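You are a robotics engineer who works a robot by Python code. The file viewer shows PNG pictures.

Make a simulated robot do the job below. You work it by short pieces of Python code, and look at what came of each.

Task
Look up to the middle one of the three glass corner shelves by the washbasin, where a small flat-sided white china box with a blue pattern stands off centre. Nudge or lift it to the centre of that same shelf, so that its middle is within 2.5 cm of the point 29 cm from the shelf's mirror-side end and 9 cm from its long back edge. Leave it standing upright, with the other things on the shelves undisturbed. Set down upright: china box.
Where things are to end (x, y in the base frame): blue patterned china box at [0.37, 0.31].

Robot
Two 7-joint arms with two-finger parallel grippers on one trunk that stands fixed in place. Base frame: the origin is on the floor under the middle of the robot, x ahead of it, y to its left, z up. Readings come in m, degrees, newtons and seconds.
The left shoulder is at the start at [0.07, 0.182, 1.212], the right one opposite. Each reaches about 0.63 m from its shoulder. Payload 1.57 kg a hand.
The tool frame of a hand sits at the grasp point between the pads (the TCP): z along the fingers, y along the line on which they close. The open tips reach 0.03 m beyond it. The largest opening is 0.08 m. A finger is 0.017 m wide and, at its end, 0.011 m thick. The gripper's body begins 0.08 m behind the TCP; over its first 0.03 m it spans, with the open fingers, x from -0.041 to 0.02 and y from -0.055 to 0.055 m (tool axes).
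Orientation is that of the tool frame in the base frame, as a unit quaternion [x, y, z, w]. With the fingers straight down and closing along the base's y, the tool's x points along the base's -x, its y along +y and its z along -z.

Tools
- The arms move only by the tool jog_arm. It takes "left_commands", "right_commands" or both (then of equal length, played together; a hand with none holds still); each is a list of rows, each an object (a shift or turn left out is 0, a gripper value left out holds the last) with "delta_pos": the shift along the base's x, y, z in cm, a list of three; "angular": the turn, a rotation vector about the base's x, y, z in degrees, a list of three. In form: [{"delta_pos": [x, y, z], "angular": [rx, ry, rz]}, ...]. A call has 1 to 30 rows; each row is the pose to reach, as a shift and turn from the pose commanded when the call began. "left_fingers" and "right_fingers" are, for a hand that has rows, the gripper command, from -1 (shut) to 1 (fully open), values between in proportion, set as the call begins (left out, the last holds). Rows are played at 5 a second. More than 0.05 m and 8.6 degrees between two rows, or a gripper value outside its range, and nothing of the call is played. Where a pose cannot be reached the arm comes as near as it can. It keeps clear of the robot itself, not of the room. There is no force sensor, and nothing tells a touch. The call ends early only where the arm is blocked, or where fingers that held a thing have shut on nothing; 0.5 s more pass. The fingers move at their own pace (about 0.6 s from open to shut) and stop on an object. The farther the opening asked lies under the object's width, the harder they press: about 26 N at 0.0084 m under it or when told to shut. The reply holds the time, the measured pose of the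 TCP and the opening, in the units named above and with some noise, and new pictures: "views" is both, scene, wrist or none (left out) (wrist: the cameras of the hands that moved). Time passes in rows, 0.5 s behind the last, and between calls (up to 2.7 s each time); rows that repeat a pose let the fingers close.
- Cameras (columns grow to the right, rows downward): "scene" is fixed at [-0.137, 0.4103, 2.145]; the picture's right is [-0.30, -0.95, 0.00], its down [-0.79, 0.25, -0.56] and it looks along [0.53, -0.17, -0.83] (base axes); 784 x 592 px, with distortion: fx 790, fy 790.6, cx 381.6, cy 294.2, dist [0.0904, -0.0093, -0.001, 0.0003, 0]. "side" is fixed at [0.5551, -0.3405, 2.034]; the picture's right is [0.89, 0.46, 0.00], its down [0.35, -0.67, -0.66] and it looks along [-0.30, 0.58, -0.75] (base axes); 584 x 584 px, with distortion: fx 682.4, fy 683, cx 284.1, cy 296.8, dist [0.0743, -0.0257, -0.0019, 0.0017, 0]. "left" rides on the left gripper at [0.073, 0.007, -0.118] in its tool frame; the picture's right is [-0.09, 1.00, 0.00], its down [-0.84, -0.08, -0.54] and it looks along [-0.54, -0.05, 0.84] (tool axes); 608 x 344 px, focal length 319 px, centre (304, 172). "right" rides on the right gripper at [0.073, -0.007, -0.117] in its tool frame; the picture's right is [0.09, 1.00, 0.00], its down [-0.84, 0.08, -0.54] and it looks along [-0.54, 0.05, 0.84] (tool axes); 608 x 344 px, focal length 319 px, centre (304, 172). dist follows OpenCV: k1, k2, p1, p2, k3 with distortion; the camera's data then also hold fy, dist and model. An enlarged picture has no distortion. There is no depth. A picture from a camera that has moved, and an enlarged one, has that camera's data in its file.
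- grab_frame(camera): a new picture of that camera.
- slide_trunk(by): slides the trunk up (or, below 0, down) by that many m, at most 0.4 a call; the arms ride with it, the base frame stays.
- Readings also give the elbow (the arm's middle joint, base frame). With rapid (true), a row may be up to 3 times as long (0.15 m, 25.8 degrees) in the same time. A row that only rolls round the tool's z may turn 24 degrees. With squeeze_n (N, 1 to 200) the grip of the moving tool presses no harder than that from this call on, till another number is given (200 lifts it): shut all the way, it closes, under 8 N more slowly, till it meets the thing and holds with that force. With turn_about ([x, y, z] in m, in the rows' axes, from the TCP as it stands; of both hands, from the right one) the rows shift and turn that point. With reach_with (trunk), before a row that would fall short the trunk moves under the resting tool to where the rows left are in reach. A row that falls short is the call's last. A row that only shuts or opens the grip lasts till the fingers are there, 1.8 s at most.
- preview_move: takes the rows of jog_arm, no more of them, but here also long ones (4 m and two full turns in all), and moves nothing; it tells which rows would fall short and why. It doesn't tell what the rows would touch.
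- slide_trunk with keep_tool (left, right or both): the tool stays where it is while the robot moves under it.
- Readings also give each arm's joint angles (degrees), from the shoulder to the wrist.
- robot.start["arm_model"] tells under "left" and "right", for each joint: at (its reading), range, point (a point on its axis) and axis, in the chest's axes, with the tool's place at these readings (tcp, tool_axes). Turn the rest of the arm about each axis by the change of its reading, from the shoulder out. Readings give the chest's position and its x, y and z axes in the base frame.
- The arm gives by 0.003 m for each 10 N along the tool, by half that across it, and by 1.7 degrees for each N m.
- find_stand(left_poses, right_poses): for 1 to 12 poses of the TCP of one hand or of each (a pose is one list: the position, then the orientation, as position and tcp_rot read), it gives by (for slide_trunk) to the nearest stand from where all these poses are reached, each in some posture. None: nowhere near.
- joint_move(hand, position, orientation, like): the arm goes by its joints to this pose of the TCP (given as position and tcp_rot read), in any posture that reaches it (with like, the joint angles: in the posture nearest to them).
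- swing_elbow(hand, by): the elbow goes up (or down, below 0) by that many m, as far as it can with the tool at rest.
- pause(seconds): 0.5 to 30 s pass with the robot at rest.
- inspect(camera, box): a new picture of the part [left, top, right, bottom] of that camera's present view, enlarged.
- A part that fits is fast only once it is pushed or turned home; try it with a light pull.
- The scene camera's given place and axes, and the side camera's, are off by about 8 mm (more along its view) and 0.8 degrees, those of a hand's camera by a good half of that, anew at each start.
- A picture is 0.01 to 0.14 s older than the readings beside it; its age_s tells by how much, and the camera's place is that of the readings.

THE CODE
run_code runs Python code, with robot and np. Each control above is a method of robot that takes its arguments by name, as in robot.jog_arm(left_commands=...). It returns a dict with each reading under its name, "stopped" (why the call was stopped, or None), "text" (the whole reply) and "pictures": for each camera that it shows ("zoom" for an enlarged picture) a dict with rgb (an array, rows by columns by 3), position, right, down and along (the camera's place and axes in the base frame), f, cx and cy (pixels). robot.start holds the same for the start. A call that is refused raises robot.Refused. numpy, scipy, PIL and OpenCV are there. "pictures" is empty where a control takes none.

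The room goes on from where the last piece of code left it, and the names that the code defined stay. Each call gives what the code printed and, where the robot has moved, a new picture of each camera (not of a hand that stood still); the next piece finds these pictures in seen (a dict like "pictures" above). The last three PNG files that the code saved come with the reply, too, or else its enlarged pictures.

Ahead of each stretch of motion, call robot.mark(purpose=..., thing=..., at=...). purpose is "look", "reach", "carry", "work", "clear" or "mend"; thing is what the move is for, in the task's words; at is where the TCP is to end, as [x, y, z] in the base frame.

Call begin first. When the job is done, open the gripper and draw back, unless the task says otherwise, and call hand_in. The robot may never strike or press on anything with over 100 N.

Request:
begin()

```text
The code runs in /workdir/runs/start0.
time_s: 0.0
left_position: [0.2497, 0.2474, 1.2231]
left_tcp_rot: [-0.001, 1.0, -0.001, 0.0]
left_opening: 0.0801
left_joint angles: [-5.1, 124.1, 45.5, 105.4, -43.5, 110.9, -139.5]
left_elbow: [0.0942, 0.3525, 1.3441]
right_position: [0.3272, -0.1152, 1.2971]
right_tcp_rot: [0.001, 1.0, 0.001, 0.002]
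right_opening: 0.08
right_joint angles: [154.5, 11.2, -127.1, 53.6, -29.9, 115.1, -145.2]
right_elbow: [0.1764, -0.2061, 1.4035]
trunk travel left (down, up): [-0.849, 0.091]
chest position: [0.0032, 0.001, 1.212]
chest axes: [[1.0, 0.0, -0.0018], [0.0, 1.0, -0.0009], [0.0018, 0.0009, 1.0]]
at 0 s; pictures: scene, right, left, side
```

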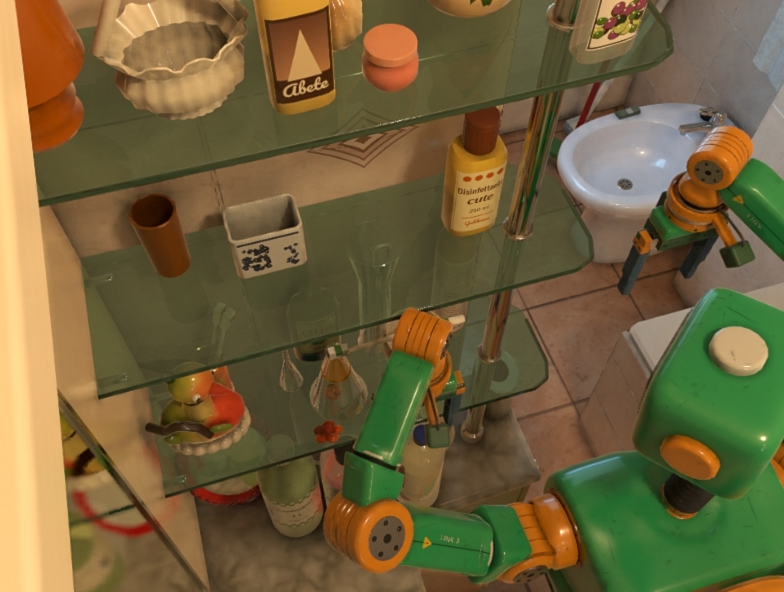

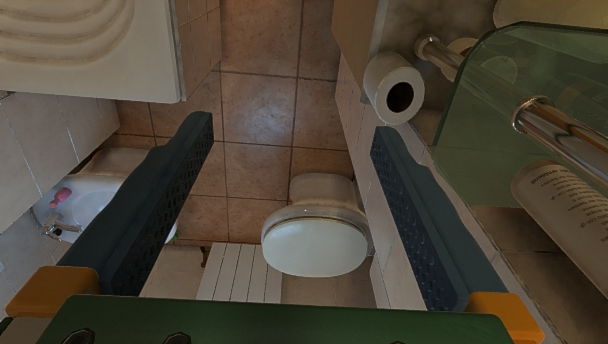

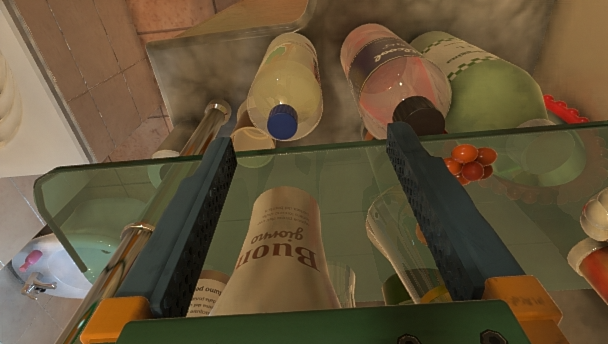

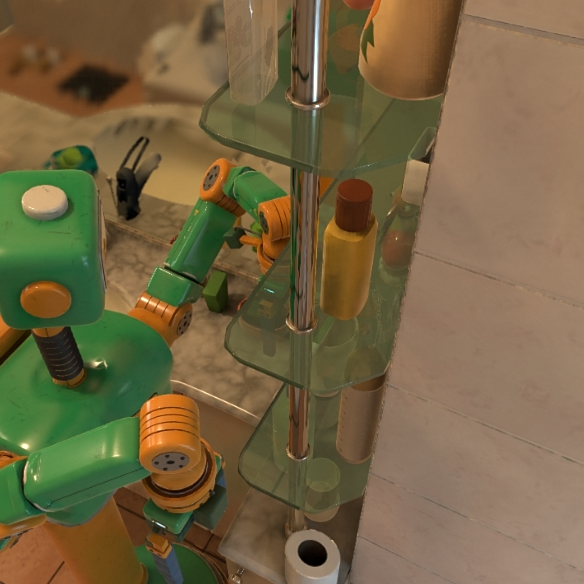

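```python
import numpy as np, json
from PIL import Image
print({k:v for k,v in robot.start.items() if k not in('pictures',)})
for k,p in robot.start['pictures'].items():
    print(k,{a:b for a,b in p.items() if a!='rgb'})
z1=robot.inspect(camera='scene',box=[190,170,340,290])
print(z1['text'], {a:b for a,b in z1['pictures']['zoom'].items() if a!='rgb'})
z2=robot.inspect(camera='side',box=[200,150,450,420])
z3=robot.inspect(camera='scene',box=[40,120,400,420])
```

```text
{'stopped': None, 'text': 'time_s: 0.0\nleft_position: [0.2497, 0.2474, 1.2231]\nleft_tcp_rot: [-0.001, 1.0, -0.001, 0.0]\nleft_opening: 0.0801\nleft_joint angles: [-5.1, 124.1, 45.5, 105.4, -43.5, 110.9, -139.5]\nleft_elbow: [0.0942, 0.3525, 1.3441]\nright_position: [0.3272, -0.1152, 1.2971]\nright_tcp_rot: [0.001, 1.0, 0.001, 0.002]\nright_opening: 0.08\nright_joint angles: [154.5, 11.2, -127.1, 53.6, -29.9, 115.1, -145.2]\nright_elbow: [0.1764, -0.2061, 1.4035]\ntrunk travel left (down, up): [-0.849, 0.091]\nchest position: [0.0032, 0.001, 1.212]\nchest axes: [[1.0, 0.0, -0.0018], [0.0, 1.0, -0.0009], [0.0018, 0.0009, 1.0]]', 'time_s': 0.0, 'left_position': [0.2497, 0.2474, 1.2231], 'left_tcp_rot': [-0.001, 1.0, -0.001, 0.0], 'left_opening': 0.0801, 'left_joint angles': [-5.1, 124.1, 45.5, 105.4, -43.5, 110.9, -139.5], 'left_elbow': [0.0942, 0.3525, 1.3441], 'right_position': [0.3272, -0.1152, 1.2971], 'right_tcp_rot': [0.001, 1.0, 0.001, 0.002], 'right_opening': 0.08, 'right_joint angles': [154.5, 11.2, -127.1, 53.6, -29.9, 115.1, -145.2], 'right_elbow': [0.1764, -0.2061, 1.4035], 'trunk travel left (down, up)': [-0.849, 0.091], 'chest position': [0.0032, 0.001, 1.212], 'chest axes': [[1.0, 0.0, -0.0018], [0.0, 1.0, -0.0009], [0.0018, 0.0009, 1.0]], 'arm_model': {'left': {'at': [-5.13, 124.12, 45.46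, 105.44, -43.47, 110.87, -139.48], 'range': [[-66.0, 170.0], [-23.0, 147.0], [-147.0, 147.0], [2.0, 144.0], [-164.0, 164.0], [-115.0, 115.0], [-172.0, 172.0]], 'point': [[0.0678, 0.1286, 0.0], [0.0678, 0.1809, 0.0001], [0.0711, 0.2351, 0.0368], [0.0954, 0.3526, 0.1341], [0.1467, 0.329, 0.1724], [0.2441, 0.2459, 0.2214], [0.2443, 0.2459, 0.1664]], 'axis': [[0.0, -1.0, -0.0009], [0.9961, 0.0001, -0.0877], [-0.0492, -0.8274, -0.5595], [0.6591, 0.394, -0.6406], [-0.7102, 0.6062, -0.358], [0.6484, 0.7613, 0.0026], [-0.0031, -0.0007, 1.0]], 'slides': [False, False, False, False, False, False, False], 'tcp': [0.2448, 0.246, 0.0114], 'tool_axes': [[-1.0, -0.0016, -0.0031], [-0.0016, 1.0, 0.0007], [0.0031, 0.0007, -1.0]]}, 'right': {'at': [154.51, 11.19, -127.07, 53.55, -29.85, 115.13, -145.17], 'range': [[-66.0, 170.0], [-23.0, 147.0], [-147.0, 147.0], [2.0, 144.0], [-164.0, 164.0], [-115.0, 115.0], [-172.0, 172.0]], 'point': [[0.0678, -0.1309, -0.0002], [0.0678, -0.1832, -0.0003], [0.0954, -0.1959, 0.0578], [0.1734, -0.2082, 0.1906], [0.2207, -0.189, 0.236], [0.3223, -0.1185, 0.2952], [0.3227, -0.1183, 0.2402]], 'axis': [[0.0, -1.0, -0.0009], [0.9034, 0.0004, -0.4287], [0.4206, -0.1949, 0.8861], [-0.6706, 0.5909, 0.4483], [0.7414, 0.5139, 0.4316], [-0.5694, 0.8221, -0.0008], [0.0067, 0.0037, -1.0]], 'slides': [False, False, False, False, False, False, False], 'tcp': [0.3237, -0.1178, 0.0852], 'tool_axes': [[-1.0, 0.0021, -0.0067], [0.0021, 1.0, 0.0037], [0.0067, 0.0037, -1.0]]}}}
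scene {'position': array([-0.137 ,  0.4103,  2.145 ]), 'right': array([-0.2992, -0.9542,  0.    ]), 'down': array([-0.791 ,  0.248 , -0.5593]), 'along': array([ 0.5337, -0.1673, -0.829 ]), 'f': 790.0, 'cx': 381.6, 'cy': 294.2, 'fy': 790.6, 'dist': array([ 0.0904, -0.0093, -0.001 ,  0.0003,  0.    ]), 'model': 'radial', 'age_s': 0.115}
right {'position': array([ 0.2542, -0.1225,  1.4132]), 'right': array([-0.0902,  0.9959,  0.0024]), 'down': array([0.8357, 0.0744, 0.5442]), 'along': array([ 0.5417,  0.0511, -0.839 ]), 'f': 318.8, 'cx': 304.0, 'cy': 172.0, 'age_s': 0.036}
left {'position': array([0.175 , 0.2547, 1.3372]), 'right': array([ 0.0897,  0.996 , -0.0021]), 'down': array([ 0.8377, -0.0743,  0.541 ]), 'along': array([ 0.5387, -0.0502, -0.8409]), 'f': 318.8, 'cx': 304.0, 'cy': 172.0, 'age_s': 0.051}
side {'position': array([ 0.5551, -0.3405,  2.034 ]), 'right': array([0.8882, 0.4595, 0.    ]), 'down': array([ 0.3461, -0.669 , -0.6577]), 'along': array([-0.3022,  0.5842, -0.7532]), 'f': 682.4, 'cx': 284.1, 'cy': 296.8, 'fy': 683.0, 'dist': array([ 0.0743, -0.0257, -0.0019,  0.0017,  0.    ]), 'model': 'radial', 'age_s': 0.126}
4.94 times; it has an f, cx and cy of its own {'position': array([-0.137 ,  0.4103,  2.145 ]), 'right': array([-0.2992, -0.9542,  0.    ]), 'down': array([-0.791 ,  0.248 , -0.5593]), 'along': array([ 0.5337, -0.1673, -0.829 ]), 'f': 3904.7, 'cx': 965.6, 'cy': 611.6, 'age_s': 0.115}
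at 0 s; pictures: 002_zoom.png, 003_zoom.png, 004_zoom.png
```

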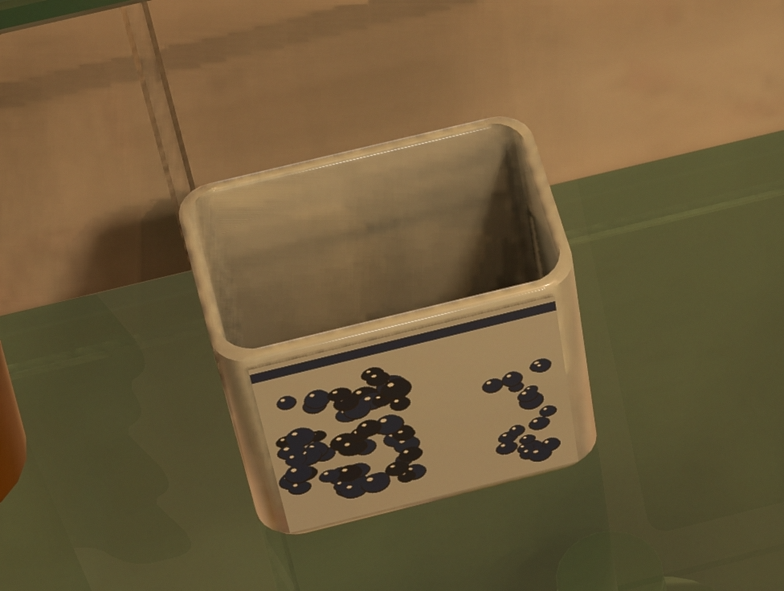

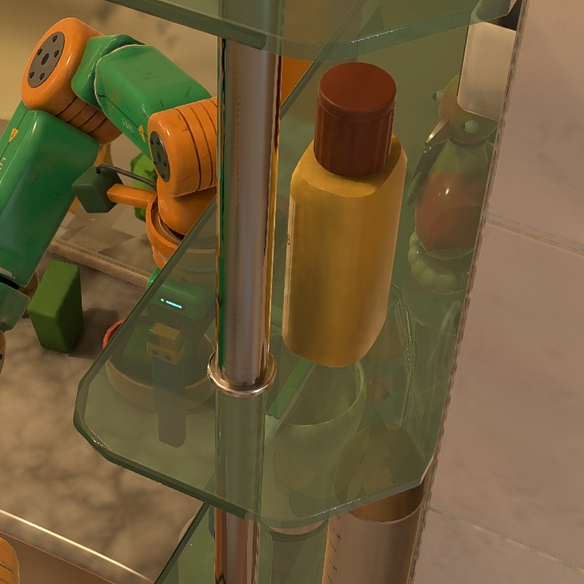

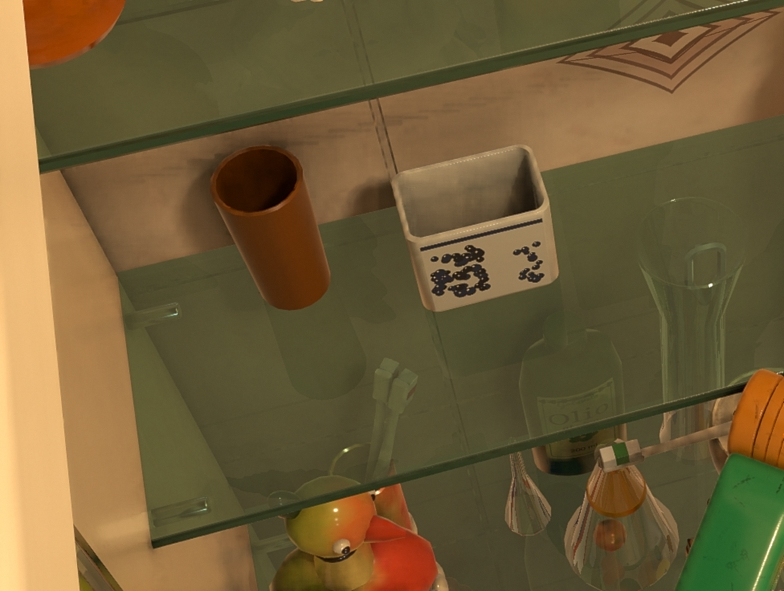

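```python
import cv2
P0=robot.start['pictures']
def ray(p,u,v):
    if 'dist' in p and p['dist'] is not None:
        K=np.array([[p['f'],0,p['cx']],[0,p.get('fy',p['f']),p['cy']],[0,0,1]])
        x,y=cv2.undistortPoints(np.array([[[u,v]]],float),K,np.array(p['dist'],float))[0,0]
    else:
        x,y=(u-p['cx'])/p['f'],(v-p['cy'])/p['f']
    d=np.array(p['along'])+x*np.array(p['right'])+y*np.array(p['down'])
    return np.array(p['position']),d/np.linalg.norm(d)
def onz(p,u,v,z):
    o,d=ray(p,u,v); return o+d*(z-o[2])/d[2]
def tri(*obs):
    A=np.zeros((3,3));b=np.zeros(3);R=[]
    for p,u,v in obs:
        o,d=ray(p,u,v);M=np.eye(3)-np.outer(d,d);A+=M;b+=M@o;R.append((o,M))
    X=np.linalg.solve(A,b)
    return X,[np.linalg.norm(M@(X-o)) for o,M in R]
def proj(p,X):
    q=np.array(X)-p['position'];x,y,z=q@p['right'],q@p['down'],q@p['along']
    x/=z;y/=z
    if 'dist' in p:
        k1,k2,p1,p2,k3=p['dist'];r=x*x+y*y;s=1+k1*r+k2*r*r
        x,y=x*s+2*p1*x*y+p2*(r+2*x*x),y*s+p1*(r+2*y*y)+2*p2*x*y
    return np.array([p['cx']+p['f']*x,p['cy']+p.get('fy',p['f'])*y])
np.set_printoptions(precision=4,suppress=True)
S,D=P0['scene'],P0['side']
for a,b in [((563,18),(307,99)),((518,231),(301,326)),((490,357),(297,455))]:
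    print(tri((S,*a),(D,*b)))
za=robot.inspect(camera='scene',box=[440,130,640,310])['pictures']['zoom']
zb=robot.inspect(camera='side',box=[210,250,400,440])['pictures']['zoom']
zc=robot.inspect(camera='scene',box=[490,0,690,150])['pictures']['zoom']
```

```text
(array([0.3505, 0.099 , 1.7224]), [np.float64(0.00199419115134136), np.float64(0.0019941911513413286)])
(array([0.3534, 0.0931, 1.4379]), [np.float64(0.0012044381311255951), np.float64(0.001204438131125544)])
(array([0.3542, 0.0909, 1.1452]), [np.float64(0.001376880143930952), np.float64(0.0013768801439308085)])
at 0 s; pictures: 005_zoom.png, 006_zoom.png, 007_zoom.png
```

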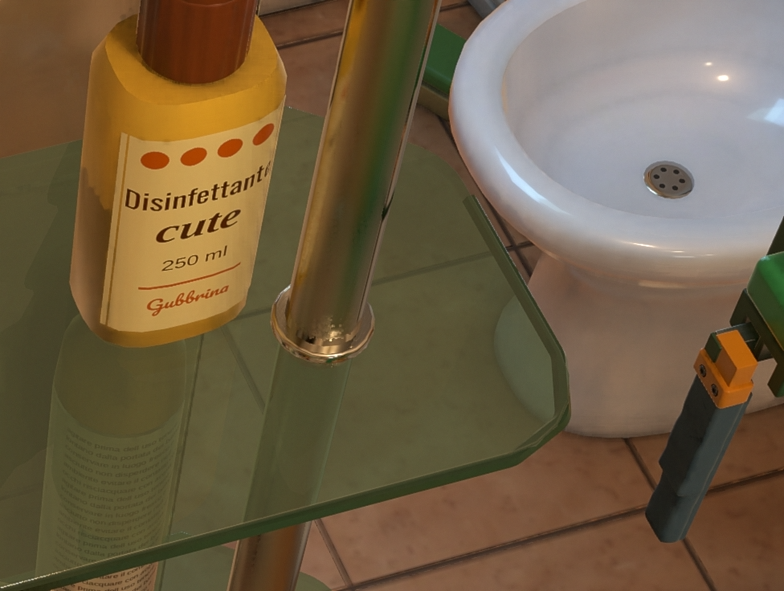

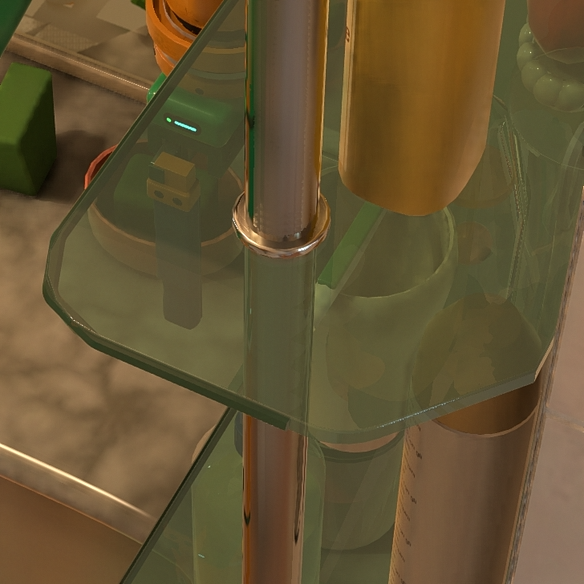

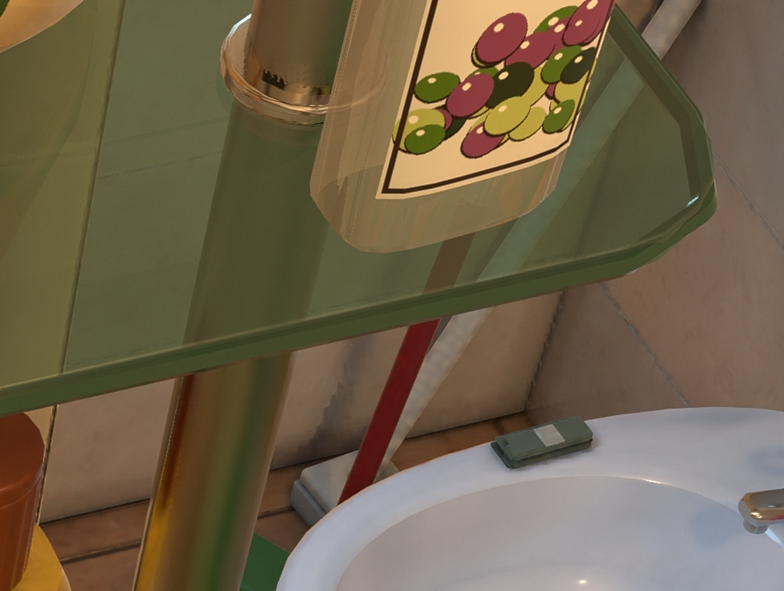

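```python
Z1=z1['pictures']['zoom'];Z3=z3['pictures']['zoom']
print('collar',tri((za,323,322),(zb,281,222)))
print('corner',tri((za,568,415),(zb,45,293)))
print('corner',tri((za,520,455),(zb,55,236)))
for zz in (1.425,1.435):
    print('z',zz)
    print(' shelf FL',onz(Z3,152,540,zz),'BL',onz(Z3,118,272,zz),'back',onz(Z3,780,120,zz),'front',onz(Z3,720,388,zz),onz(za,515,455,zz),onz(za,10,583,zz), 'end',onz(za,565,370,zz),onz(za,475,198,zz))
    print(' box front bottom',onz(Z1,290,533,zz),onz(Z1,578,464,zz), onz(Z1,262,520,zz),onz(Z1,596,440,zz))
    print(' cup bottom front',onz(Z3,298,309,zz),onz(Z3,330,280,zz))
    print(' bottle',onz(za,130,347,zz),onz(za,75,300,zz),onz(za,245,305,zz))
    for h in (0.05,0.06,0.07,0.08):
        print('  h',h,[onz(Z1,u,v,zz+h) for u,v in [(247,358),(552,285),(200,187),(497,117),(182,215),(215,340),(528,135),(570,255)]])
print('top shelf edge',onz(Z3,42,160,1.72),onz(Z3,700,15,1.72))
```

```text
collar (array([0.3532, 0.0939, 1.4437]), [np.float64(0.0011126550928640384), np.float64(0.001112655092864092)])
corner (array([0.2931, 0.0291, 1.4409]), [np.float64(0.0017474115849663437), np.float64(0.0017474115849663231)])
corner (array([0.2829, 0.0523, 1.4413]), [np.float64(0.0011791034303622395), np.float64(0.0011791034303621684)])
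z 1.425
 shelf FL [0.2952 0.5722 1.425 ] BL [0.474 0.572 1.425] back [0.4705 0.1725 1.425 ] front [0.2959 0.2669 1.425 ] [0.2941 0.0463 1.425 ] [0.2964 0.2273 1.425 ] end [0.3223 0.014  1.425 ] [0.4042 0.0105 1.425 ]
 box front bottom [0.3925 0.404  1.425 ] [0.3918 0.3373 1.425 ] [0.3979 0.4093 1.425 ] [0.3972 0.3316 1.425 ]
 cup bottom front [0.4173 0.4778 1.425 ] [0.432  0.4571 1.425 ]
 bottle [0.3771 0.1549 1.425 ] [0.4028 0.1661 1.425 ] [0.3826 0.1094 1.425 ]
  h 0.05 [array([0.4041, 0.4037, 1.475 ]), array([0.4039, 0.3358, 1.475 ]), array([0.4547, 0.404 , 1.475 ]), array([0.4549, 0.3359, 1.475 ]), array([0.4479, 0.4094, 1.475 ]), array([0.411 , 0.4093, 1.475 ]), array([0.4476, 0.3305, 1.475 ]), array([0.411, 0.33 , 1.475])]
  h 0.06 [array([0.396 , 0.4038, 1.485 ]), array([0.3959, 0.3369, 1.485 ]), array([0.4458, 0.4041, 1.485 ]), array([0.4461, 0.337 , 1.485 ]), array([0.4391, 0.4094, 1.485 ]), array([0.4028, 0.4094, 1.485 ]), array([0.4389, 0.3317, 1.485 ]), array([0.4028, 0.3312, 1.485 ])]
  h 0.07 [array([0.3879, 0.4039, 1.495 ]), array([0.3878, 0.338 , 1.495 ]), array([0.437 , 0.4042, 1.495 ]), array([0.4373, 0.3381, 1.495 ]), array([0.4304, 0.4095, 1.495 ]), array([0.3946, 0.4094, 1.495 ]), array([0.4302, 0.3329, 1.495 ]), array([0.3946, 0.3324, 1.495 ])]
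  h 0.08 [array([0.3798, 0.404 , 1.505 ]), array([0.3797, 0.3391, 1.505 ]), array([0.4282, 0.4043, 1.505 ]), array([0.4284, 0.3392, 1.505 ]), array([0.4217, 0.4095, 1.505 ]), array([0.3865, 0.4094, 1.505 ]), array([0.4214, 0.3341, 1.505 ]), array([0.3864, 0.3336, 1.505 ])]
z 1.435
 shelf FL [0.2892 0.57   1.435 ] BL [0.4655 0.5698 1.435 ] back [0.4621 0.1758 1.435 ] front [0.2899 0.2689 1.435 ] [0.2882 0.0514 1.435 ] [0.2904 0.2298 1.435 ] end [0.3159 0.0195 1.435 ] [0.3966 0.016  1.435 ]
 box front bottom [0.3852 0.4041 1.435 ] [0.3844 0.3383 1.435 ] [0.3905 0.4093 1.435 ] [0.3897 0.3327 1.435 ]
 cup bottom front [0.4096 0.4769 1.435 ] [0.4241 0.4565 1.435 ]
 bottle [0.37   0.1585 1.435 ] [0.3953 0.1695 1.435 ] [0.3754 0.1136 1.435 ]
  h 0.05 [array([0.396 , 0.4038, 1.485 ]), array([0.3959, 0.3369, 1.485 ]), array([0.4458, 0.4041, 1.485 ]), array([0.4461, 0.337 , 1.485 ]), array([0.4391, 0.4094, 1.485 ]), array([0.4028, 0.4094, 1.485 ]), array([0.4389, 0.3317, 1.485 ]), array([0.4028, 0.3312, 1.485 ])]
  h 0.06 [array([0.3879, 0.4039, 1.495 ]), array([0.3878, 0.338 , 1.495 ]), array([0.437 , 0.4042, 1.495 ]), array([0.4373, 0.3381, 1.495 ]), array([0.4304, 0.4095, 1.495 ]), array([0.3946, 0.4094, 1.495 ]), array([0.4302, 0.3329, 1.495 ]), array([0.3946, 0.3324, 1.495 ])]
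  h 0.07 [array([0.3798, 0.404 , 1.505 ]), array([0.3797, 0.3391, 1.505 ]), array([0.4282, 0.4043, 1.505 ]), array([0.4284, 0.3392, 1.505 ]), array([0.4217, 0.4095, 1.505 ]), array([0.3865, 0.4094, 1.505 ]), array([0.4214, 0.3341, 1.505 ]), array([0.3864, 0.3336, 1.505 ])]
  h 0.08 [array([0.3718, 0.4041, 1.515 ]), array([0.3717, 0.3403, 1.515 ]), array([0.4194, 0.4044, 1.515 ]), array([0.4196, 0.3403, 1.515 ]), array([0.413 , 0.4095, 1.515 ]), array([0.3783, 0.4094, 1.515 ]), array([0.4127, 0.3352, 1.515 ]), array([0.3783, 0.3348, 1.515 ])]
top shelf edge [0.2822 0.5267 1.72  ] [0.2814 0.2818 1.72  ]
at 0 s; pictures: none, as the robot has not moved
```

```python
zr=robot.inspect(camera='right',box=[400,0,608,220])['pictures']['zoom']
zl=robot.inspect(camera='left',box=[10,90,260,330])['pictures']['zoom']
zs=robot.inspect(camera='scene',box=[600,190,760,310])['pictures']['zoom']
```

```text
at 0 s; pictures: 008_zoom.png, 009_zoom.png, 010_zoom.png
```

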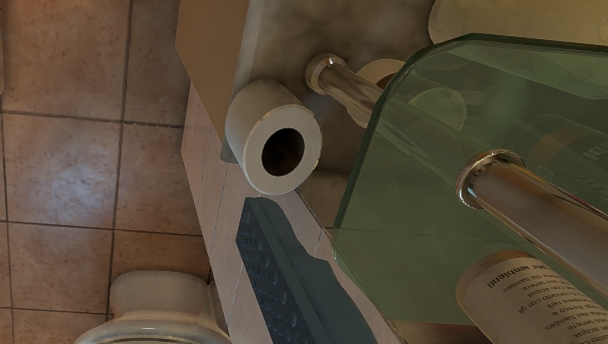

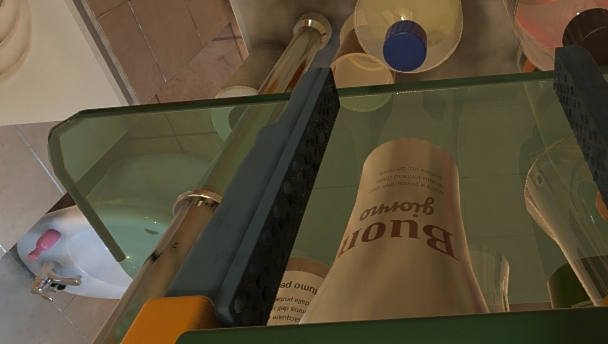

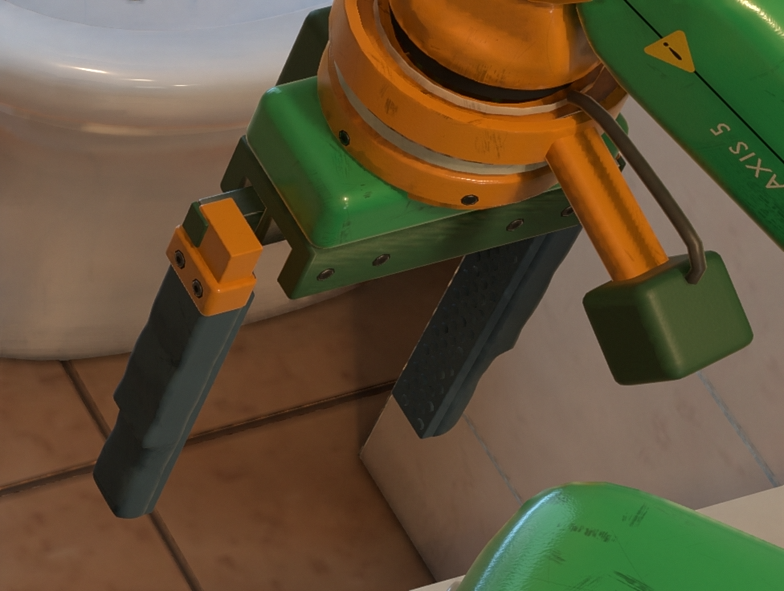

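```python
zs2=robot.inspect(camera='scene',box=[380,290,580,450])['pictures']['zoom']
zd2=robot.inspect(camera='side',box=[130,370,344,584])['pictures']['zoom']
zs3=robot.inspect(camera='scene',box=[10,180,290,520])['pictures']['zoom']
```

```text
at 0 s; pictures: 011_zoom.png, 012_zoom.png, 013_zoom.png
```

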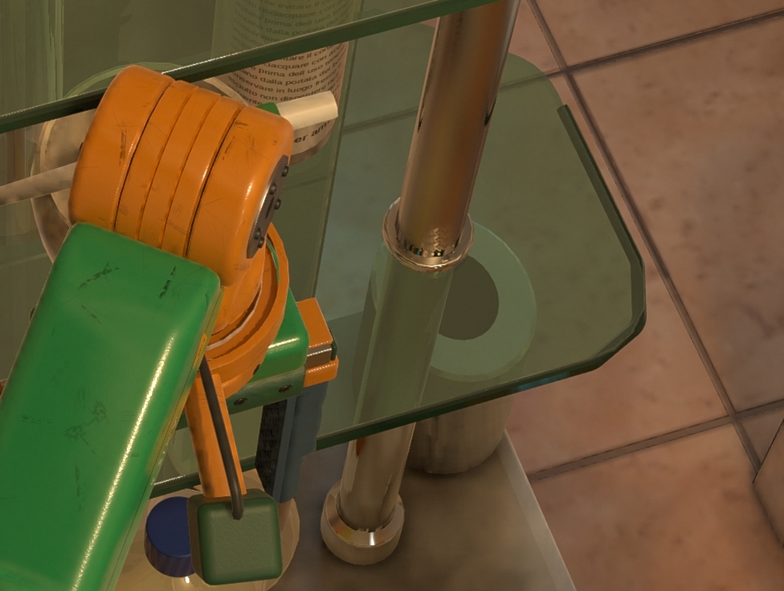

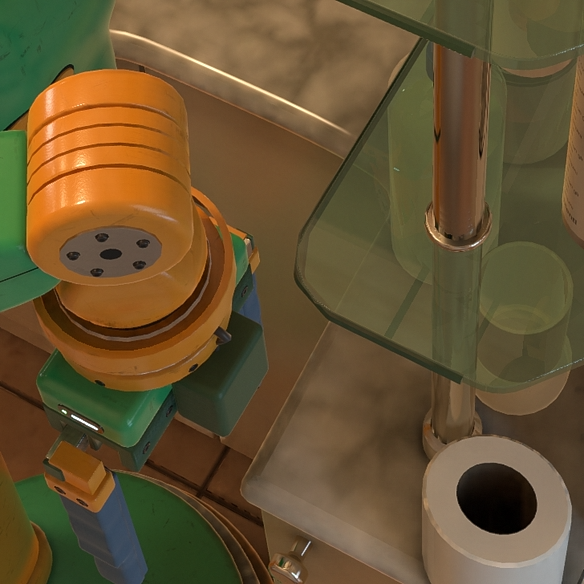

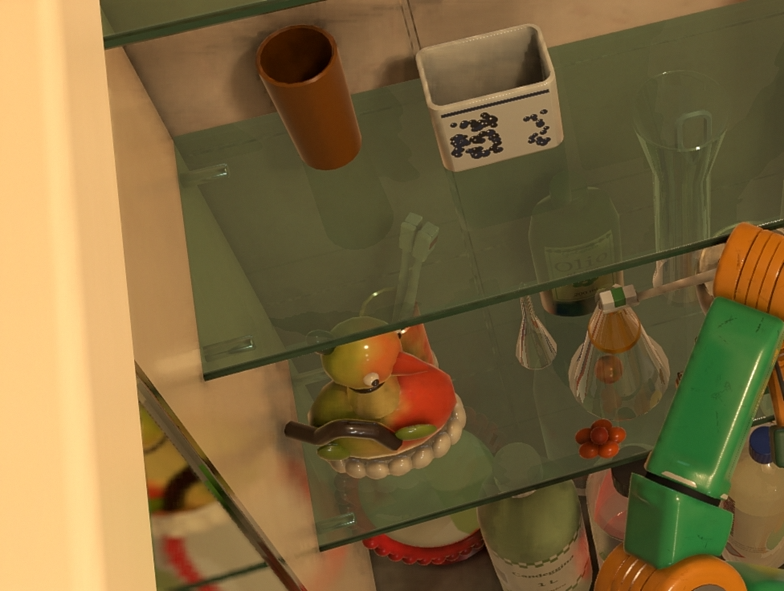

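```python
from scipy.spatial.transform import Rotation as Rot
st=robot.start
Rr=Rot.from_quat(st['right_tcp_rot']).as_matrix(); pr=np.array(st['right_position'])
Rl=Rot.from_quat(st['left_tcp_rot']).as_matrix(); pl=np.array(st['left_position'])
for t,uv in [((-0.0085,-0.04,0.03),(392,394)),((0.0085,-0.04,0.03),(420,437)),((0.0085,0.04,0.03),(151,513))]:
    X=pr+Rr@np.array(t); print(X,proj(zs,X),uv,onz(zs,*uv,X[2])-X)
X=pl+Rl@np.array((0.0085,-0.04,0.03));print(X,proj(zs2,X),(272,502),onz(zs2,272,502,X[2])-X)
X=pl+Rl@np.array((-0.0085,-0.04,0.03));print(X,proj(zs2,X),(256,464),onz(zs2,256,464,X[2])-X)
print('lower collar L,R',tri((zr,491,180),(zl,198,207)))
print('lower collar S,D',tri((zs2,428,231),(zd2,459,222)))
print('post foot L,R',tri((zr,326,73),(zl,312,31)))
print('post foot S,D',tri((zs2,363,512),(zd2,452,428)))
print('blue cap',tri((zl,405,52),(zs2,178,525)))
print('roll hole',tri((zr,283,152),(zs2,452,290),(zd2,497,498)))
for cam,R_,p_ in(('left',Rl,pl),('right',Rr,pr)):
    for t in [(-0.0085,-0.04,0.03),(0.0085,-0.04,0.03),(-0.0085,0.04,0.03),(0.0085,0.04,0.03)]:
        print(cam,t,proj(P0[cam],p_+R_@np.array(t)))
```

```text
[ 0.3357 -0.1552  1.2671] [386.4335 428.1263] (392, 394) [ 0.0098 -0.0071 -0.    ]
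[ 0.3187 -0.1551  1.267 ] [417.3853 477.1535] (420, 437) [ 0.0116 -0.0073  0.    ]
[ 0.3189 -0.0751  1.2671] [151.1745 549.967 ] (151, 513) [ 0.0108 -0.0054  0.    ]
[0.2413 0.2073 1.1932] [259.2917 538.0858] (272, 502) [ 0.0116 -0.0089  0.    ]
[0.2583 0.2074 1.1932] [242.7711 495.4293] (256, 464) [ 0.01   -0.0085  0.    ]
lower collar L,R (array([0.3506, 0.0982, 1.14  ]), [np.float64(0.0005387266083806746), np.float64(0.0005387266083807947)])
lower collar S,D (array([0.3554, 0.0927, 1.1571]), [np.float64(0.0015255439253634318), np.float64(0.001525543925363449)])
post foot L,R (array([0.3535, 0.0967, 0.8524]), [np.float64(0.00438001873155368), np.float64(0.004380018731553796)])
post foot S,D (array([0.3561, 0.0921, 0.8946]), [np.float64(0.0022225985053145737), np.float64(0.002222598505314684)])
blue cap (array([0.2584, 0.2316, 1.1669]), [np.float64(0.007029130223536164), np.float64(0.0070291302235361754)])
roll hole (array([0.4089, 0.0347, 0.9711]), [np.float64(0.009075286010768699), np.float64(0.00799410060292588), np.float64(0.001967241012620514)])
left (-0.0085, -0.04, 0.03) [229.4238 163.2254]
left (0.0085, -0.04, 0.03) [222.0127 134.2064]
left (-0.0085, 0.04, 0.03) [382.1296 151.0579]
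left (0.0085, 0.04, 0.03) [383.5369 120.5794]
right (-0.0085, -0.04, 0.03) [226.3286 145.3187]
right (0.0085, -0.04, 0.03) [224.9752 114.6443]
right (-0.0085, 0.04, 0.03) [378.3089 157.5892]
right (0.0085, 0.04, 0.03) [385.6806 128.3909]
at 0 s; pictures: none, as the robot has not moved
```

```python
from scipy.optimize import least_squares
AM=st['arm_model']['left']
q0=np.array(AM['at']);PT=np.array(AM['point']);AX=np.array(AM['axis']);AX/=np.linalg.norm(AX,axis=1)[:,None];RG=np.array(AM['range'])
C0=np.array(st['chest position']);CA=np.array(st['chest axes']).T
def fk(q,dz=0):
    R=np.eye(3);t=np.zeros(3);pts=[];axs=[]
    for i in range(7):
        pts.append(R@PT[i]+t);axs.append(R@AX[i])
        Ri=Rot.from_rotvec(AX[i]*np.radians(q[i]-q0[i])).as_matrix()
        t=R@(PT[i]-Ri@PT[i])+t;R=R@Ri
    p=R@np.array(AM['tcp'])+t;T=R@np.array(AM['tool_axes']).T
    c=C0+[0,0,dz]
    return CA@p+c,CA@T,np.array(pts)@CA.T+c,np.array(axs)@CA.T
print(fk(q0)[:3])
def Rtool(pitch,yaw=0,roll=0):
    p=np.radians(pitch);M=np.array([[np.sin(p),0,np.cos(p)],[0,-1,0],[np.cos(p),0,-np.sin(p)]]).T
    return Rot.from_euler('z',yaw,degrees=True).as_matrix()@M@Rot.from_euler('z',roll,degrees=True).as_matrix()
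def ik(p,R,qi,dz=0,w=1e-4):
    def f(q):
        a,T,_,_=fk(q,dz)
        return np.r_[(a-p)*10,Rot.from_matrix(T@R.T).as_rotvec(),w*(q-qi)]
    r=least_squares(f,np.clip(qi,RG[:,0]+.01,RG[:,1]-.01),bounds=(RG[:,0],RG[:,1]))
    return r.x,np.linalg.norm(r.fun[:6])
print('head button',tri((S,738,349),(D,44,201)))
rng=np.random.default_rng(0)
for name,tip,pit,dz in [('grasp',(0.418,0.338,1.479),40,.09),('pass',(0.388,0.338,1.508),40,.09),('place',(0.384,0.266,1.49),40,.09),('out',(0.255,0.338,1.42),35,0)]:
    R=Rtool(pit);p=np.array(tip)-0.03*R[:,2];print(name,p)
    for k in range(8):
        q,e=ik(p,R,q0 if k==0 else rng.uniform(RG[:,0],RG[:,1]),dz,1e-5)
        if e<2e-3: print('  ',q.round(0),fk(q,dz)[2][3])
r=robot.preview_move(left_commands=[{'delta_pos':[-8,5,5],'angular':[0,-20,0]}]);print(r)
```

```text
(array([0.248 , 0.247 , 1.2227]), array([[-1.    , -0.0016,  0.0013],
       [-0.0016,  1.    , -0.0002],
       [-0.0013, -0.0002, -1.    ]]), array([[0.071 , 0.1296, 1.2118],
       [0.071 , 0.1819, 1.2118],
       [0.0744, 0.2361, 1.2485],
       [0.0988, 0.3537, 1.3456],
       [0.1502, 0.3302, 1.3838],
       [0.2477, 0.2471, 1.4327],
       [0.2478, 0.247 , 1.3777]]))
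head button (array([0.0923, 0.0257, 1.567 ]), [np.float64(0.003180846660326879), np.float64(0.003180846660326816)])
grasp [0.395  0.338  1.4983]
   [ -3. 146.  22.  49. -38.  83.  -8.] [0.1004 0.297  1.4864]
   [-14. 136.  62.  49. -70.  95.   1.] [0.1236 0.32   1.4642]
   [ 140.   43.  -55.   49. -115.  115.   -0.] [0.1728 0.3176 1.441 ]
   [-16. 135.  65.  49. -73.  96.   1.] [0.1262 0.3211 1.4624]
pass [0.365  0.338  1.5273]
   [ -7. 147.  38.  34. -49.  97.  -9.] [0.1101 0.2891 1.4893]
   [151.   8.  59.  34. 109. 115. -41.] [0.165  0.2325 1.4936]
   [ -7. 147.  38.  34. -49.  97.  -9.] [0.1101 0.2891 1.4893]
   [163.  38. -99.  34. -84. 107.  -5.] [0.13   0.2994 1.4775]
   [-17. 142.  78.  34. -82. 107.  -5.] [0.1284 0.2995 1.4781]
place [0.361  0.266  1.5093]
   [  7. 147.  32.  67. -45.  84.  11.] [0.068  0.2907 1.4925]
   [148. -17.  68.  67.  93. 115. -51.] [0.1788 0.1385 1.488 ]
   [  -8.  137.   66.   67.  111.  -98. -160.] [0.1046 0.3158 1.4726]
   [ 170.   43. -110.   67.  -71.  100.   21.] [0.1085 0.3169 1.4707]
   [148. -17.  68.  67.  93. 115. -51.] [0.1788 0.1385 1.488 ]
out [0.2304 0.338  1.4372]
   [ 36. 147.   8.  64. -34.  97.  -8.] [-0.019   0.299   1.3743]
   [  20.  128.   57.   64.  113. -115. -172.] [0.0316 0.3422 1.3566]
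   [ 20. 128.  57.  64. -67. 115.   8.] [0.0314 0.342  1.3567]
{'stopped': None, 'text': 'every row is in reach', 'every row is in reach': '', 'pictures': {}}
at 0 s; pictures: scene, side
```

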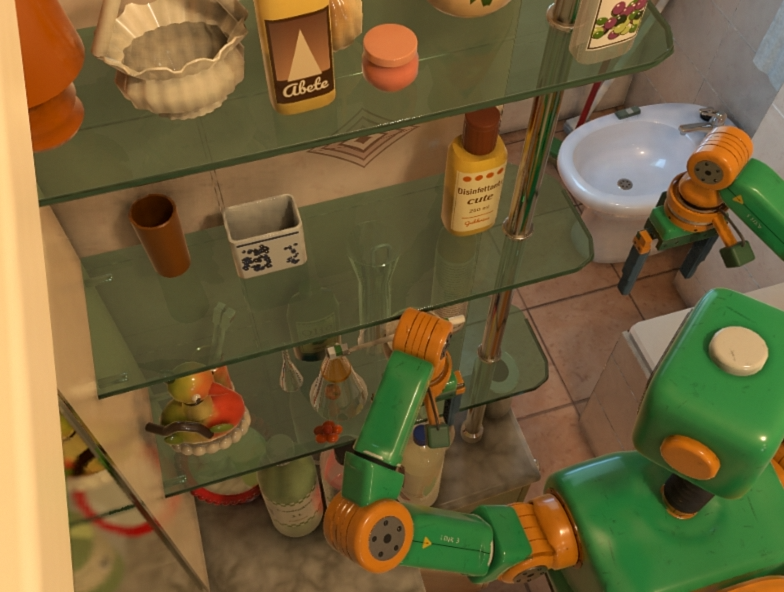

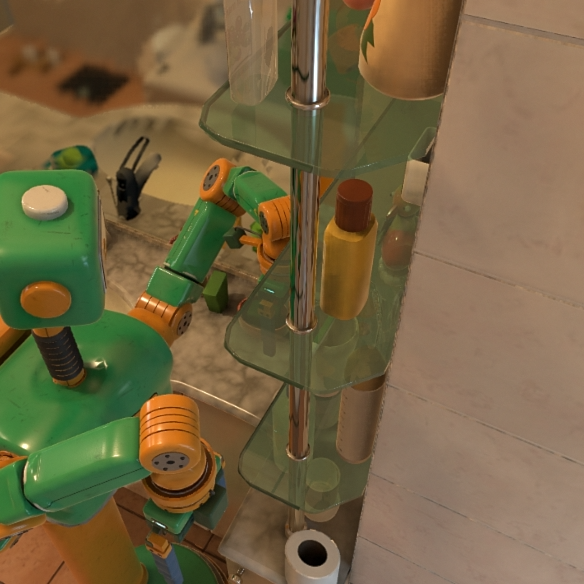

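```python
def handpts():
    P=[]
    for sy in(-1,1):
        for sx in(-1,1):
            P+=[(sx*.0085,sy*.051,.03),(sx*.011,sy*.062,-.07)]
        P+=[(-.041,sy*.055,-.08),(.02,sy*.055,-.08),(-.041,sy*.055,-.11),(.02,sy*.055,-.11)]
        P+=[(.095,.007+sy*.018,-.11),(.095,.007+sy*.018,-.145)]
    for a in np.arange(0,360,45):
        P+=[(.042*np.cos(np.radians(a)),.042*np.sin(np.radians(a)),-.14)]
    return np.array(P)
HP=handpts()
def maxx(p,R):
    W=p-0.21*R[:,2]
    return max((p+HP@R.T)[:,0].max(),W[0]+.04)
Rout=Rtool(28);tip_out=np.array([0.255,0.338,1.40]);p_out=tip_out-.03*Rout[:,2]
q1,e=ik(p_out,Rout,np.array([25,138,35,70,-50,100,0.]),0,1e-5);print(q1,e)
N=18
path=[];q=q0.copy()
for i in range(1,N+1):
    u=i/N; s=0.5*u+0.5*(3*u*u-2*u**3)
    qq=q0+(q1-q0)*s
    p,R,pts,_=fk(qq)
    print(i,qq.round(0),p,'tip',(p+.03*R[:,2]).round(3),'wrist',pts[5].round(3),'maxx %.3f'%maxx(p,R))
```

```text
[ 44.926  123.3059  29.4507  84.9939 -58.6879 100.5106  11.5088] 4.52620684848147e-07
1 [  -4.  124.   45.  105.  -44.  111. -135.] [0.2507 0.2486 1.228 ] tip [0.252 0.248 1.198] wrist [0.243 0.25  1.438] maxx 0.294
2 [  -1.  124.   44.  104.  -45.  110. -129.] [0.2539 0.2508 1.2347] tip [0.256 0.25  1.205] wrist [0.237 0.253 1.444] maxx 0.300
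3 [   1.  124.   44.  103.  -45.  110. -121.] [0.2573 0.2535 1.243 ] tip [0.261 0.253 1.213] wrist [0.23  0.257 1.451] maxx 0.305
4 [   4.  124.   43.  102.  -46.  109. -113.] [0.2606 0.2568 1.2527] tip [0.266 0.256 1.223] wrist [0.221 0.262 1.459] maxx 0.308
5 [   7.  124.   42.  101.  -47.  108. -104.] [0.2636 0.2607 1.2636] tip [0.271 0.26  1.235] wrist [0.211 0.267 1.467] maxx 0.310
6 [ 10. 124.  41.  99. -48. 108. -95.] [0.266  0.2652 1.2757] tip [0.276 0.264 1.247] wrist [0.199 0.272 1.475] maxx 0.319
7 [ 13. 124.  40.  98. -49. 107. -85.] [0.2675 0.2704 1.2888] tip [0.279 0.269 1.261] wrist [0.186 0.278 1.482] maxx 0.325
8 [ 16. 124.  39.  97. -50. 106. -74.] [0.2681 0.276  1.3025] tip [0.282 0.275 1.276] wrist [0.173 0.285 1.489] maxx 0.328
9 [ 20. 124.  37.  95. -51. 106. -64.] [0.2675 0.2822 1.3166] tip [0.283 0.281 1.291] wrist [0.158 0.291 1.496] maxx 0.327
10 [ 23. 124.  36.  94. -52. 105. -54.] [0.2658 0.2888 1.3308] tip [0.283 0.288 1.306] wrist [0.143 0.297 1.501] maxx 0.325
11 [ 27. 124.  35.  92. -53. 104. -43.] [0.2629 0.2956 1.3447] tip [0.282 0.295 1.322] wrist [0.128 0.304 1.506] maxx 0.321
12 [ 30. 124.  34.  91. -54. 104. -33.] [0.259  0.3026 1.3582] tip [0.28  0.302 1.337] wrist [0.113 0.31  1.509] maxx 0.313
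13 [ 33. 123.  33.  90. -55. 103. -24.] [0.2543 0.3096 1.3707] tip [0.277 0.309 1.351] wrist [0.099 0.316 1.512] maxx 0.304
14 [ 36. 123.  32.  89. -56. 102. -15.] [0.249  0.3165 1.3823] tip [0.272 0.316 1.364] wrist [0.085 0.321 1.513] maxx 0.294
15 [ 39. 123.  31.  87. -57. 102.  -7.] [0.2434 0.3229 1.3925] tip [0.268 0.322 1.375] wrist [0.072 0.326 1.514] maxx 0.284
16 [ 41. 123.  31.  86. -58. 101.   1.] [0.2379 0.3288 1.4013] tip [0.263 0.328 1.385] wrist [0.061 0.331 1.514] maxx 0.274
17 [ 43. 123.  30.  86. -58. 101.   7.] [0.2328 0.3339 1.4085] tip [0.259 0.334 1.394] wrist [0.051 0.335 1.513] maxx 0.266
18 [ 45. 123.  29.  85. -59. 101.  12.] [0.2285 0.338  1.4141] tip [0.255 0.338 1.4  ] wrist [0.043 0.338 1.513] maxx 0.259
at 0 s; pictures: none, as the robot has not moved
```

```python
N=20
path=[];q=q0.copy()
pm0=fk(q0)[0]
for i in range(1,N+1):
    u=i/N; s=0.35*u+0.65*(3*u*u-2*u**3)
    p,R,pts,_=fk(q0+(q1-q0)*s)
    b=np.sin(np.pi*u**0.9)
    p=p+(pl-pm0)*(1-s)+np.array([-0.068*b,0.02*b,0])
    q,e=ik(p,R,q)
    pts=fk(q)[2]
    path.append((p,R))
    print(i,q.round(0),'e%.4f'%e,'tip',(p+.03*R[:,2]).round(3),'wr',pts[5].round(3),'el',pts[3].round(3),'maxx %.3f'%maxx(p,R))
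def rows(path,p0,R0):
    out=[];pp,Rp=p0,R0;m=[0,0]
    for p,R in path:
        m=[max(m[0],np.linalg.norm(p-pp)),max(m[1],np.degrees(Rot.from_matrix(R@Rp.T).magnitude()))];pp,Rp=p,R
        out.append({'delta_pos':((p-p0)*100).tolist(),'angular':Rot.from_matrix(R@R0.T).as_rotvec(degrees=True).tolist()})
    print('max step',m);return out
r1=rows(path,pl,Rl)
print(robot.preview_move(left_commands=r1)['text'])
```

```text
1 [  -1.  122.   45.  107.  -43.  113. -135.] e0.0000 tip [0.238 0.253 1.197] wr [0.232 0.254 1.437] el [0.089 0.36  1.339] maxx 0.280
2 [   4.  119.   44.  108.  -43.  115. -129.] e0.0000 tip [0.23  0.258 1.202] wr [0.215 0.26  1.441] el [0.079 0.364 1.334] maxx 0.273
3 [  11.  119.   39.  109.  -42.  115. -124.] e0.0000 tip [0.223 0.263 1.209] wr [0.199 0.266 1.447] el [0.066 0.366 1.332] maxx 0.267
4 [  18.  120.   34.  109.  -42.  115. -118.] e0.0000 tip [0.219 0.268 1.217] wr [0.183 0.272 1.454] el [0.051 0.365 1.331] maxx 0.262
5 [  25.  121.   30.  108.  -42.  115. -111.] e0.0000 tip [0.216 0.273 1.226] wr [0.166 0.279 1.461] el [0.038 0.364 1.329] maxx 0.256
6 [  30.  122.   27.  106.  -42.  115. -104.] e0.0000 tip [0.214 0.278 1.237] wr [0.15  0.286 1.469] el [0.026 0.363 1.328] maxx 0.254
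7 [ 35. 122.  25. 104. -42. 115. -96.] e0.0000 tip [0.213 0.284 1.249] wr [0.135 0.292 1.476] el [0.016 0.361 1.326] maxx 0.257
8 [ 39. 124.  23. 102. -43. 114. -88.] e0.0000 tip [0.214 0.29  1.263] wr [0.12  0.299 1.483] el [0.007 0.358 1.325] maxx 0.260
9 [ 42. 126.  20.  99. -43. 113. -80.] e0.0000 tip [0.215 0.295 1.277] wr [0.105 0.305 1.49 ] el [-0.002  0.355  1.325] maxx 0.261
10 [ 44. 127.  18.  97. -43. 112. -71.] e0.0000 tip [0.216 0.301 1.291] wr [0.092 0.311 1.496] el [-0.011  0.351  1.326] maxx 0.260
11 [ 47. 129.  16.  94. -44. 110. -63.] e0.0000 tip [0.218 0.307 1.306] wr [0.079 0.316 1.501] el [-0.019  0.346  1.326] maxx 0.260
12 [ 48. 131.  14.  92. -43. 108. -54.] e0.0000 tip [0.221 0.312 1.32 ] wr [0.068 0.321 1.505] el [-0.026  0.342  1.327] maxx 0.260
13 [ 50. 133.  12.  89. -43. 105. -46.] e0.0000 tip [0.223 0.318 1.335] wr [0.058 0.326 1.509] el [-0.032  0.338  1.328] maxx 0.258
14 [ 51. 135.  11.  87. -43. 103. -38.] e0.0000 tip [0.226 0.323 1.348] wr [0.05  0.33  1.511] el [-0.037  0.334  1.328] maxx 0.255
15 [ 52. 136.   9.  86. -42. 100. -30.] e0.0000 tip [0.229 0.327 1.36 ] wr [0.044 0.333 1.513] el [-0.041  0.33   1.329] maxx 0.253
16 [ 52. 138.   7.  85. -42.  97. -23.] e0.0000 tip [0.233 0.331 1.372] wr [0.039 0.336 1.514] el [-0.044  0.327  1.329] maxx 0.251
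17 [ 53. 139.   6.  84. -41.  94. -16.] e0.0000 tip [0.237 0.334 1.381] wr [0.037 0.338 1.514] el [-0.047  0.325  1.33 ] maxx 0.250
18 [ 53. 139.   5.  84. -40.  91. -10.] e0.0000 tip [0.242 0.337 1.389] wr [0.037 0.339 1.513] el [-0.049  0.323  1.33 ] maxx 0.251
19 [ 53. 140.   4.  84. -40.  89.  -5.] e0.0000 tip [0.248 0.338 1.396] wr [0.039 0.339 1.513] el [-0.049  0.321  1.331] maxx 0.254
20 [ 52. 140.   3.  85. -40.  86.  -1.] e0.0000 tip [0.255 0.338 1.4  ] wr [0.043 0.338 1.513] el [-0.049  0.32   1.333] maxx 0.259
max step [np.float64(0.014664176307597913), np.float64(12.45159605993266)]
every row is in reach
at 0 s; pictures: scene, side
```

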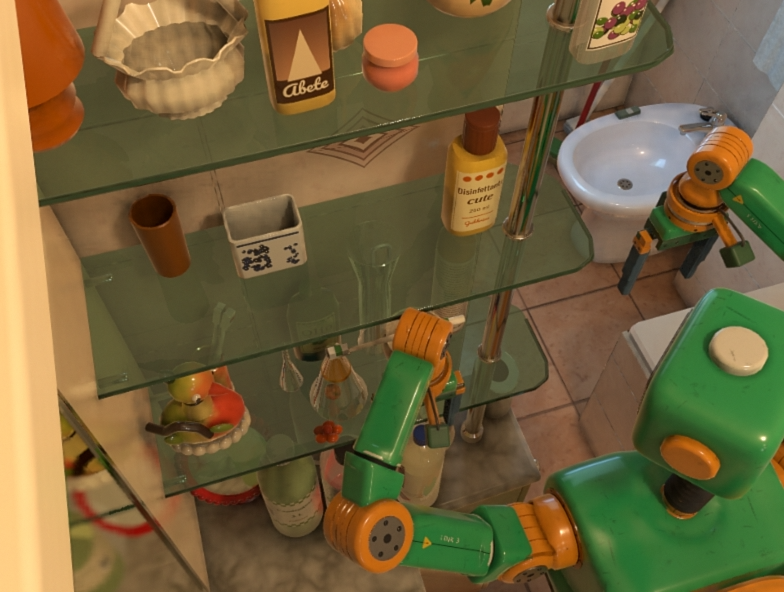

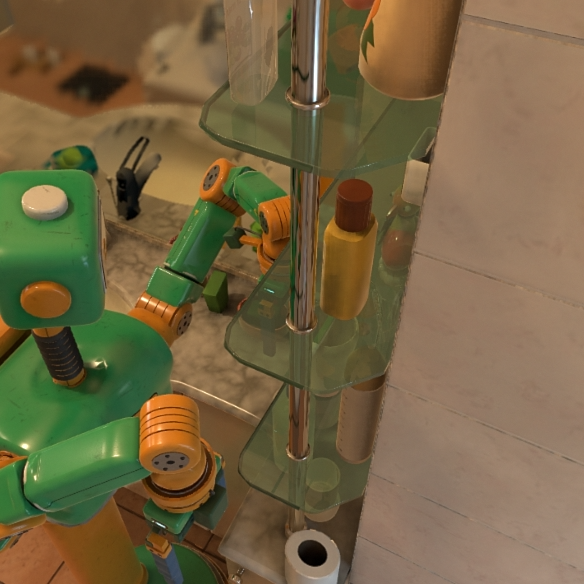

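```python
def rows(path,p0,R0):
    out=[];pp,Rp=p0,R0;m=[0,0];prev=np.zeros(3)
    for p,R in path:
        m=[max(m[0],np.linalg.norm(p-pp)),max(m[1],np.degrees(Rot.from_matrix(R@Rp.T).magnitude()))];pp,Rp=p,R
        v=Rot.from_matrix(R@R0.T).as_rotvec(degrees=True);n=np.linalg.norm(v)
        if n>150 and v@prev<0: v=v/n*(n-360)
        prev=v
        out.append({'delta_pos':((p-p0)*100).tolist(),'angular':v.tolist()})
    print('max step',np.round(m,4));return out
N=30;path=[]
for i in range(1,N+1):
    u=i/N; s=0.35*u+0.65*(3*u*u-2*u**3)
    p,R,pts,_=fk(q0+(q1-q0)*s);b=np.sin(np.pi*u**0.9)
    path.append((p+(pl-pm0)*(1-s)+np.array([-0.068*b,0.02*b,0]),R))
r1=rows(path,pl,Rl)
pv=robot.preview_move(left_commands=r1)['text'];print(pv)
if 'every row' in pv:
    robot.mark(purpose='reach',thing='blue patterned china box',at=p_out.tolist())
    r=robot.jog_arm(left_commands=r1,left_fingers=-0.15);print(r['text'])
```

```text
max step [0.0098 8.3129]
every row is in reach
time_s: 7.2
left_position: [0.2251, 0.3376, 1.4136]
left_tcp_rot: [0.858, -0.001, 0.514, -0.001]
left_opening: 0.0336
left_joint angles: [51.5, 134.3, 11.2, 85.1, -46.5, 91.1, 4.0]
left_elbow: [-0.037, 0.3363, 1.325]
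right_position: [0.3268, -0.1153, 1.297]
right_tcp_rot: [0.001, 1.0, 0.001, 0.001]
right_opening: 0.08
right_joint angles: [154.3, 11.1, -127.1, 53.3, -30.0, 115.2, -145.4]
right_elbow: [0.1772, -0.2088, 1.4002]
left joints allow a turn about the tool's z of: [190.0, -170.0]
trunk travel left (down, up): [-0.849, 0.091]
chest position: [0.0015, 0.001, 1.2115]
chest axes: [[1.0, 0.0, -0.0008], [0.0, 1.0, -0.0011], [0.0008, 0.0011, 1.0]]
at 7 s; pictures: scene, left, side
```

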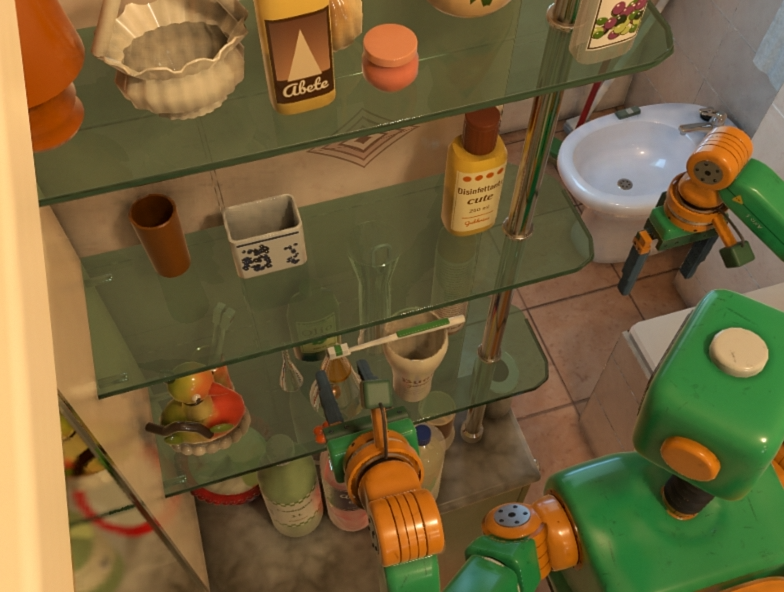

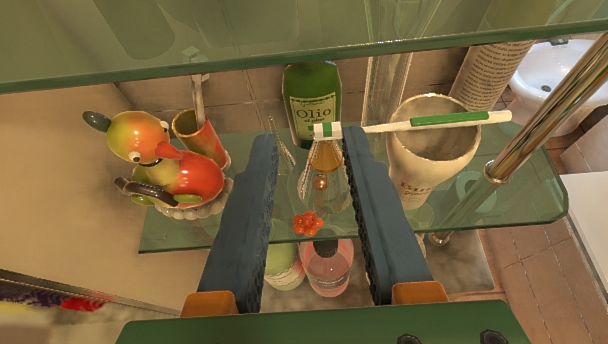

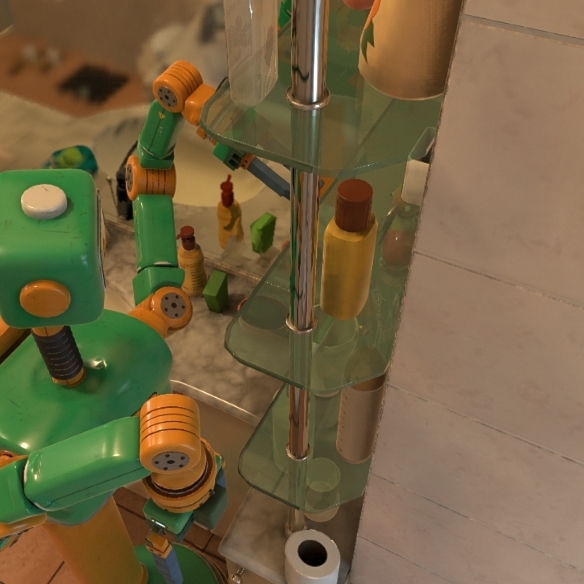

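```python
L1=seen['left'];rd1=r
e=[onz(L1,u,v,1.428) for u,v in[(10,82),(304,48),(600,24)]];print(e)
zl1=robot.inspect(camera='left',box=[220,20,420,200])['pictures']['zoom']
if min(x[0] for x in e)>0.272:
    robot.mark(purpose='reach',thing='blue patterned china box',at=[0.226,0.338,1.503])
    r=robot.slide_trunk(by=0.09);print(r['text'])
```

```text
[array([0.281 , 0.4817, 1.428 ]), array([0.2842, 0.3348, 1.428 ]), array([0.2804, 0.2008, 1.428 ])]
time_s: 8.9
left_position: [0.2271, 0.338, 1.5025]
left_tcp_rot: [0.858, -0.001, 0.514, -0.001]
left_opening: 0.0336
left_joint angles: [51.7, 133.9, 11.4, 85.4, -46.9, 91.2, 4.3]
left_elbow: [-0.0406, 0.3345, 1.4132]
right_position: [0.3276, -0.115, 1.3858]
right_tcp_rot: [0.001, 1.0, 0.001, 0.001]
right_opening: 0.08
right_joint angles: [154.2, 11.1, -127.2, 53.4, -29.9, 115.0, -145.2]
right_elbow: [0.1768, -0.2034, 1.4926]
trunk travel left (down, up): [-0.939, 0.001]
chest position: [0.0015, 0.0015, 1.3023]
chest axes: [[1.0, 0.0, -0.0008], [0.0, 1.0, -0.0012], [0.0008, 0.0012, 1.0]]
at 9 s; pictures: scene, right, left, side, 021_zoom.png
```

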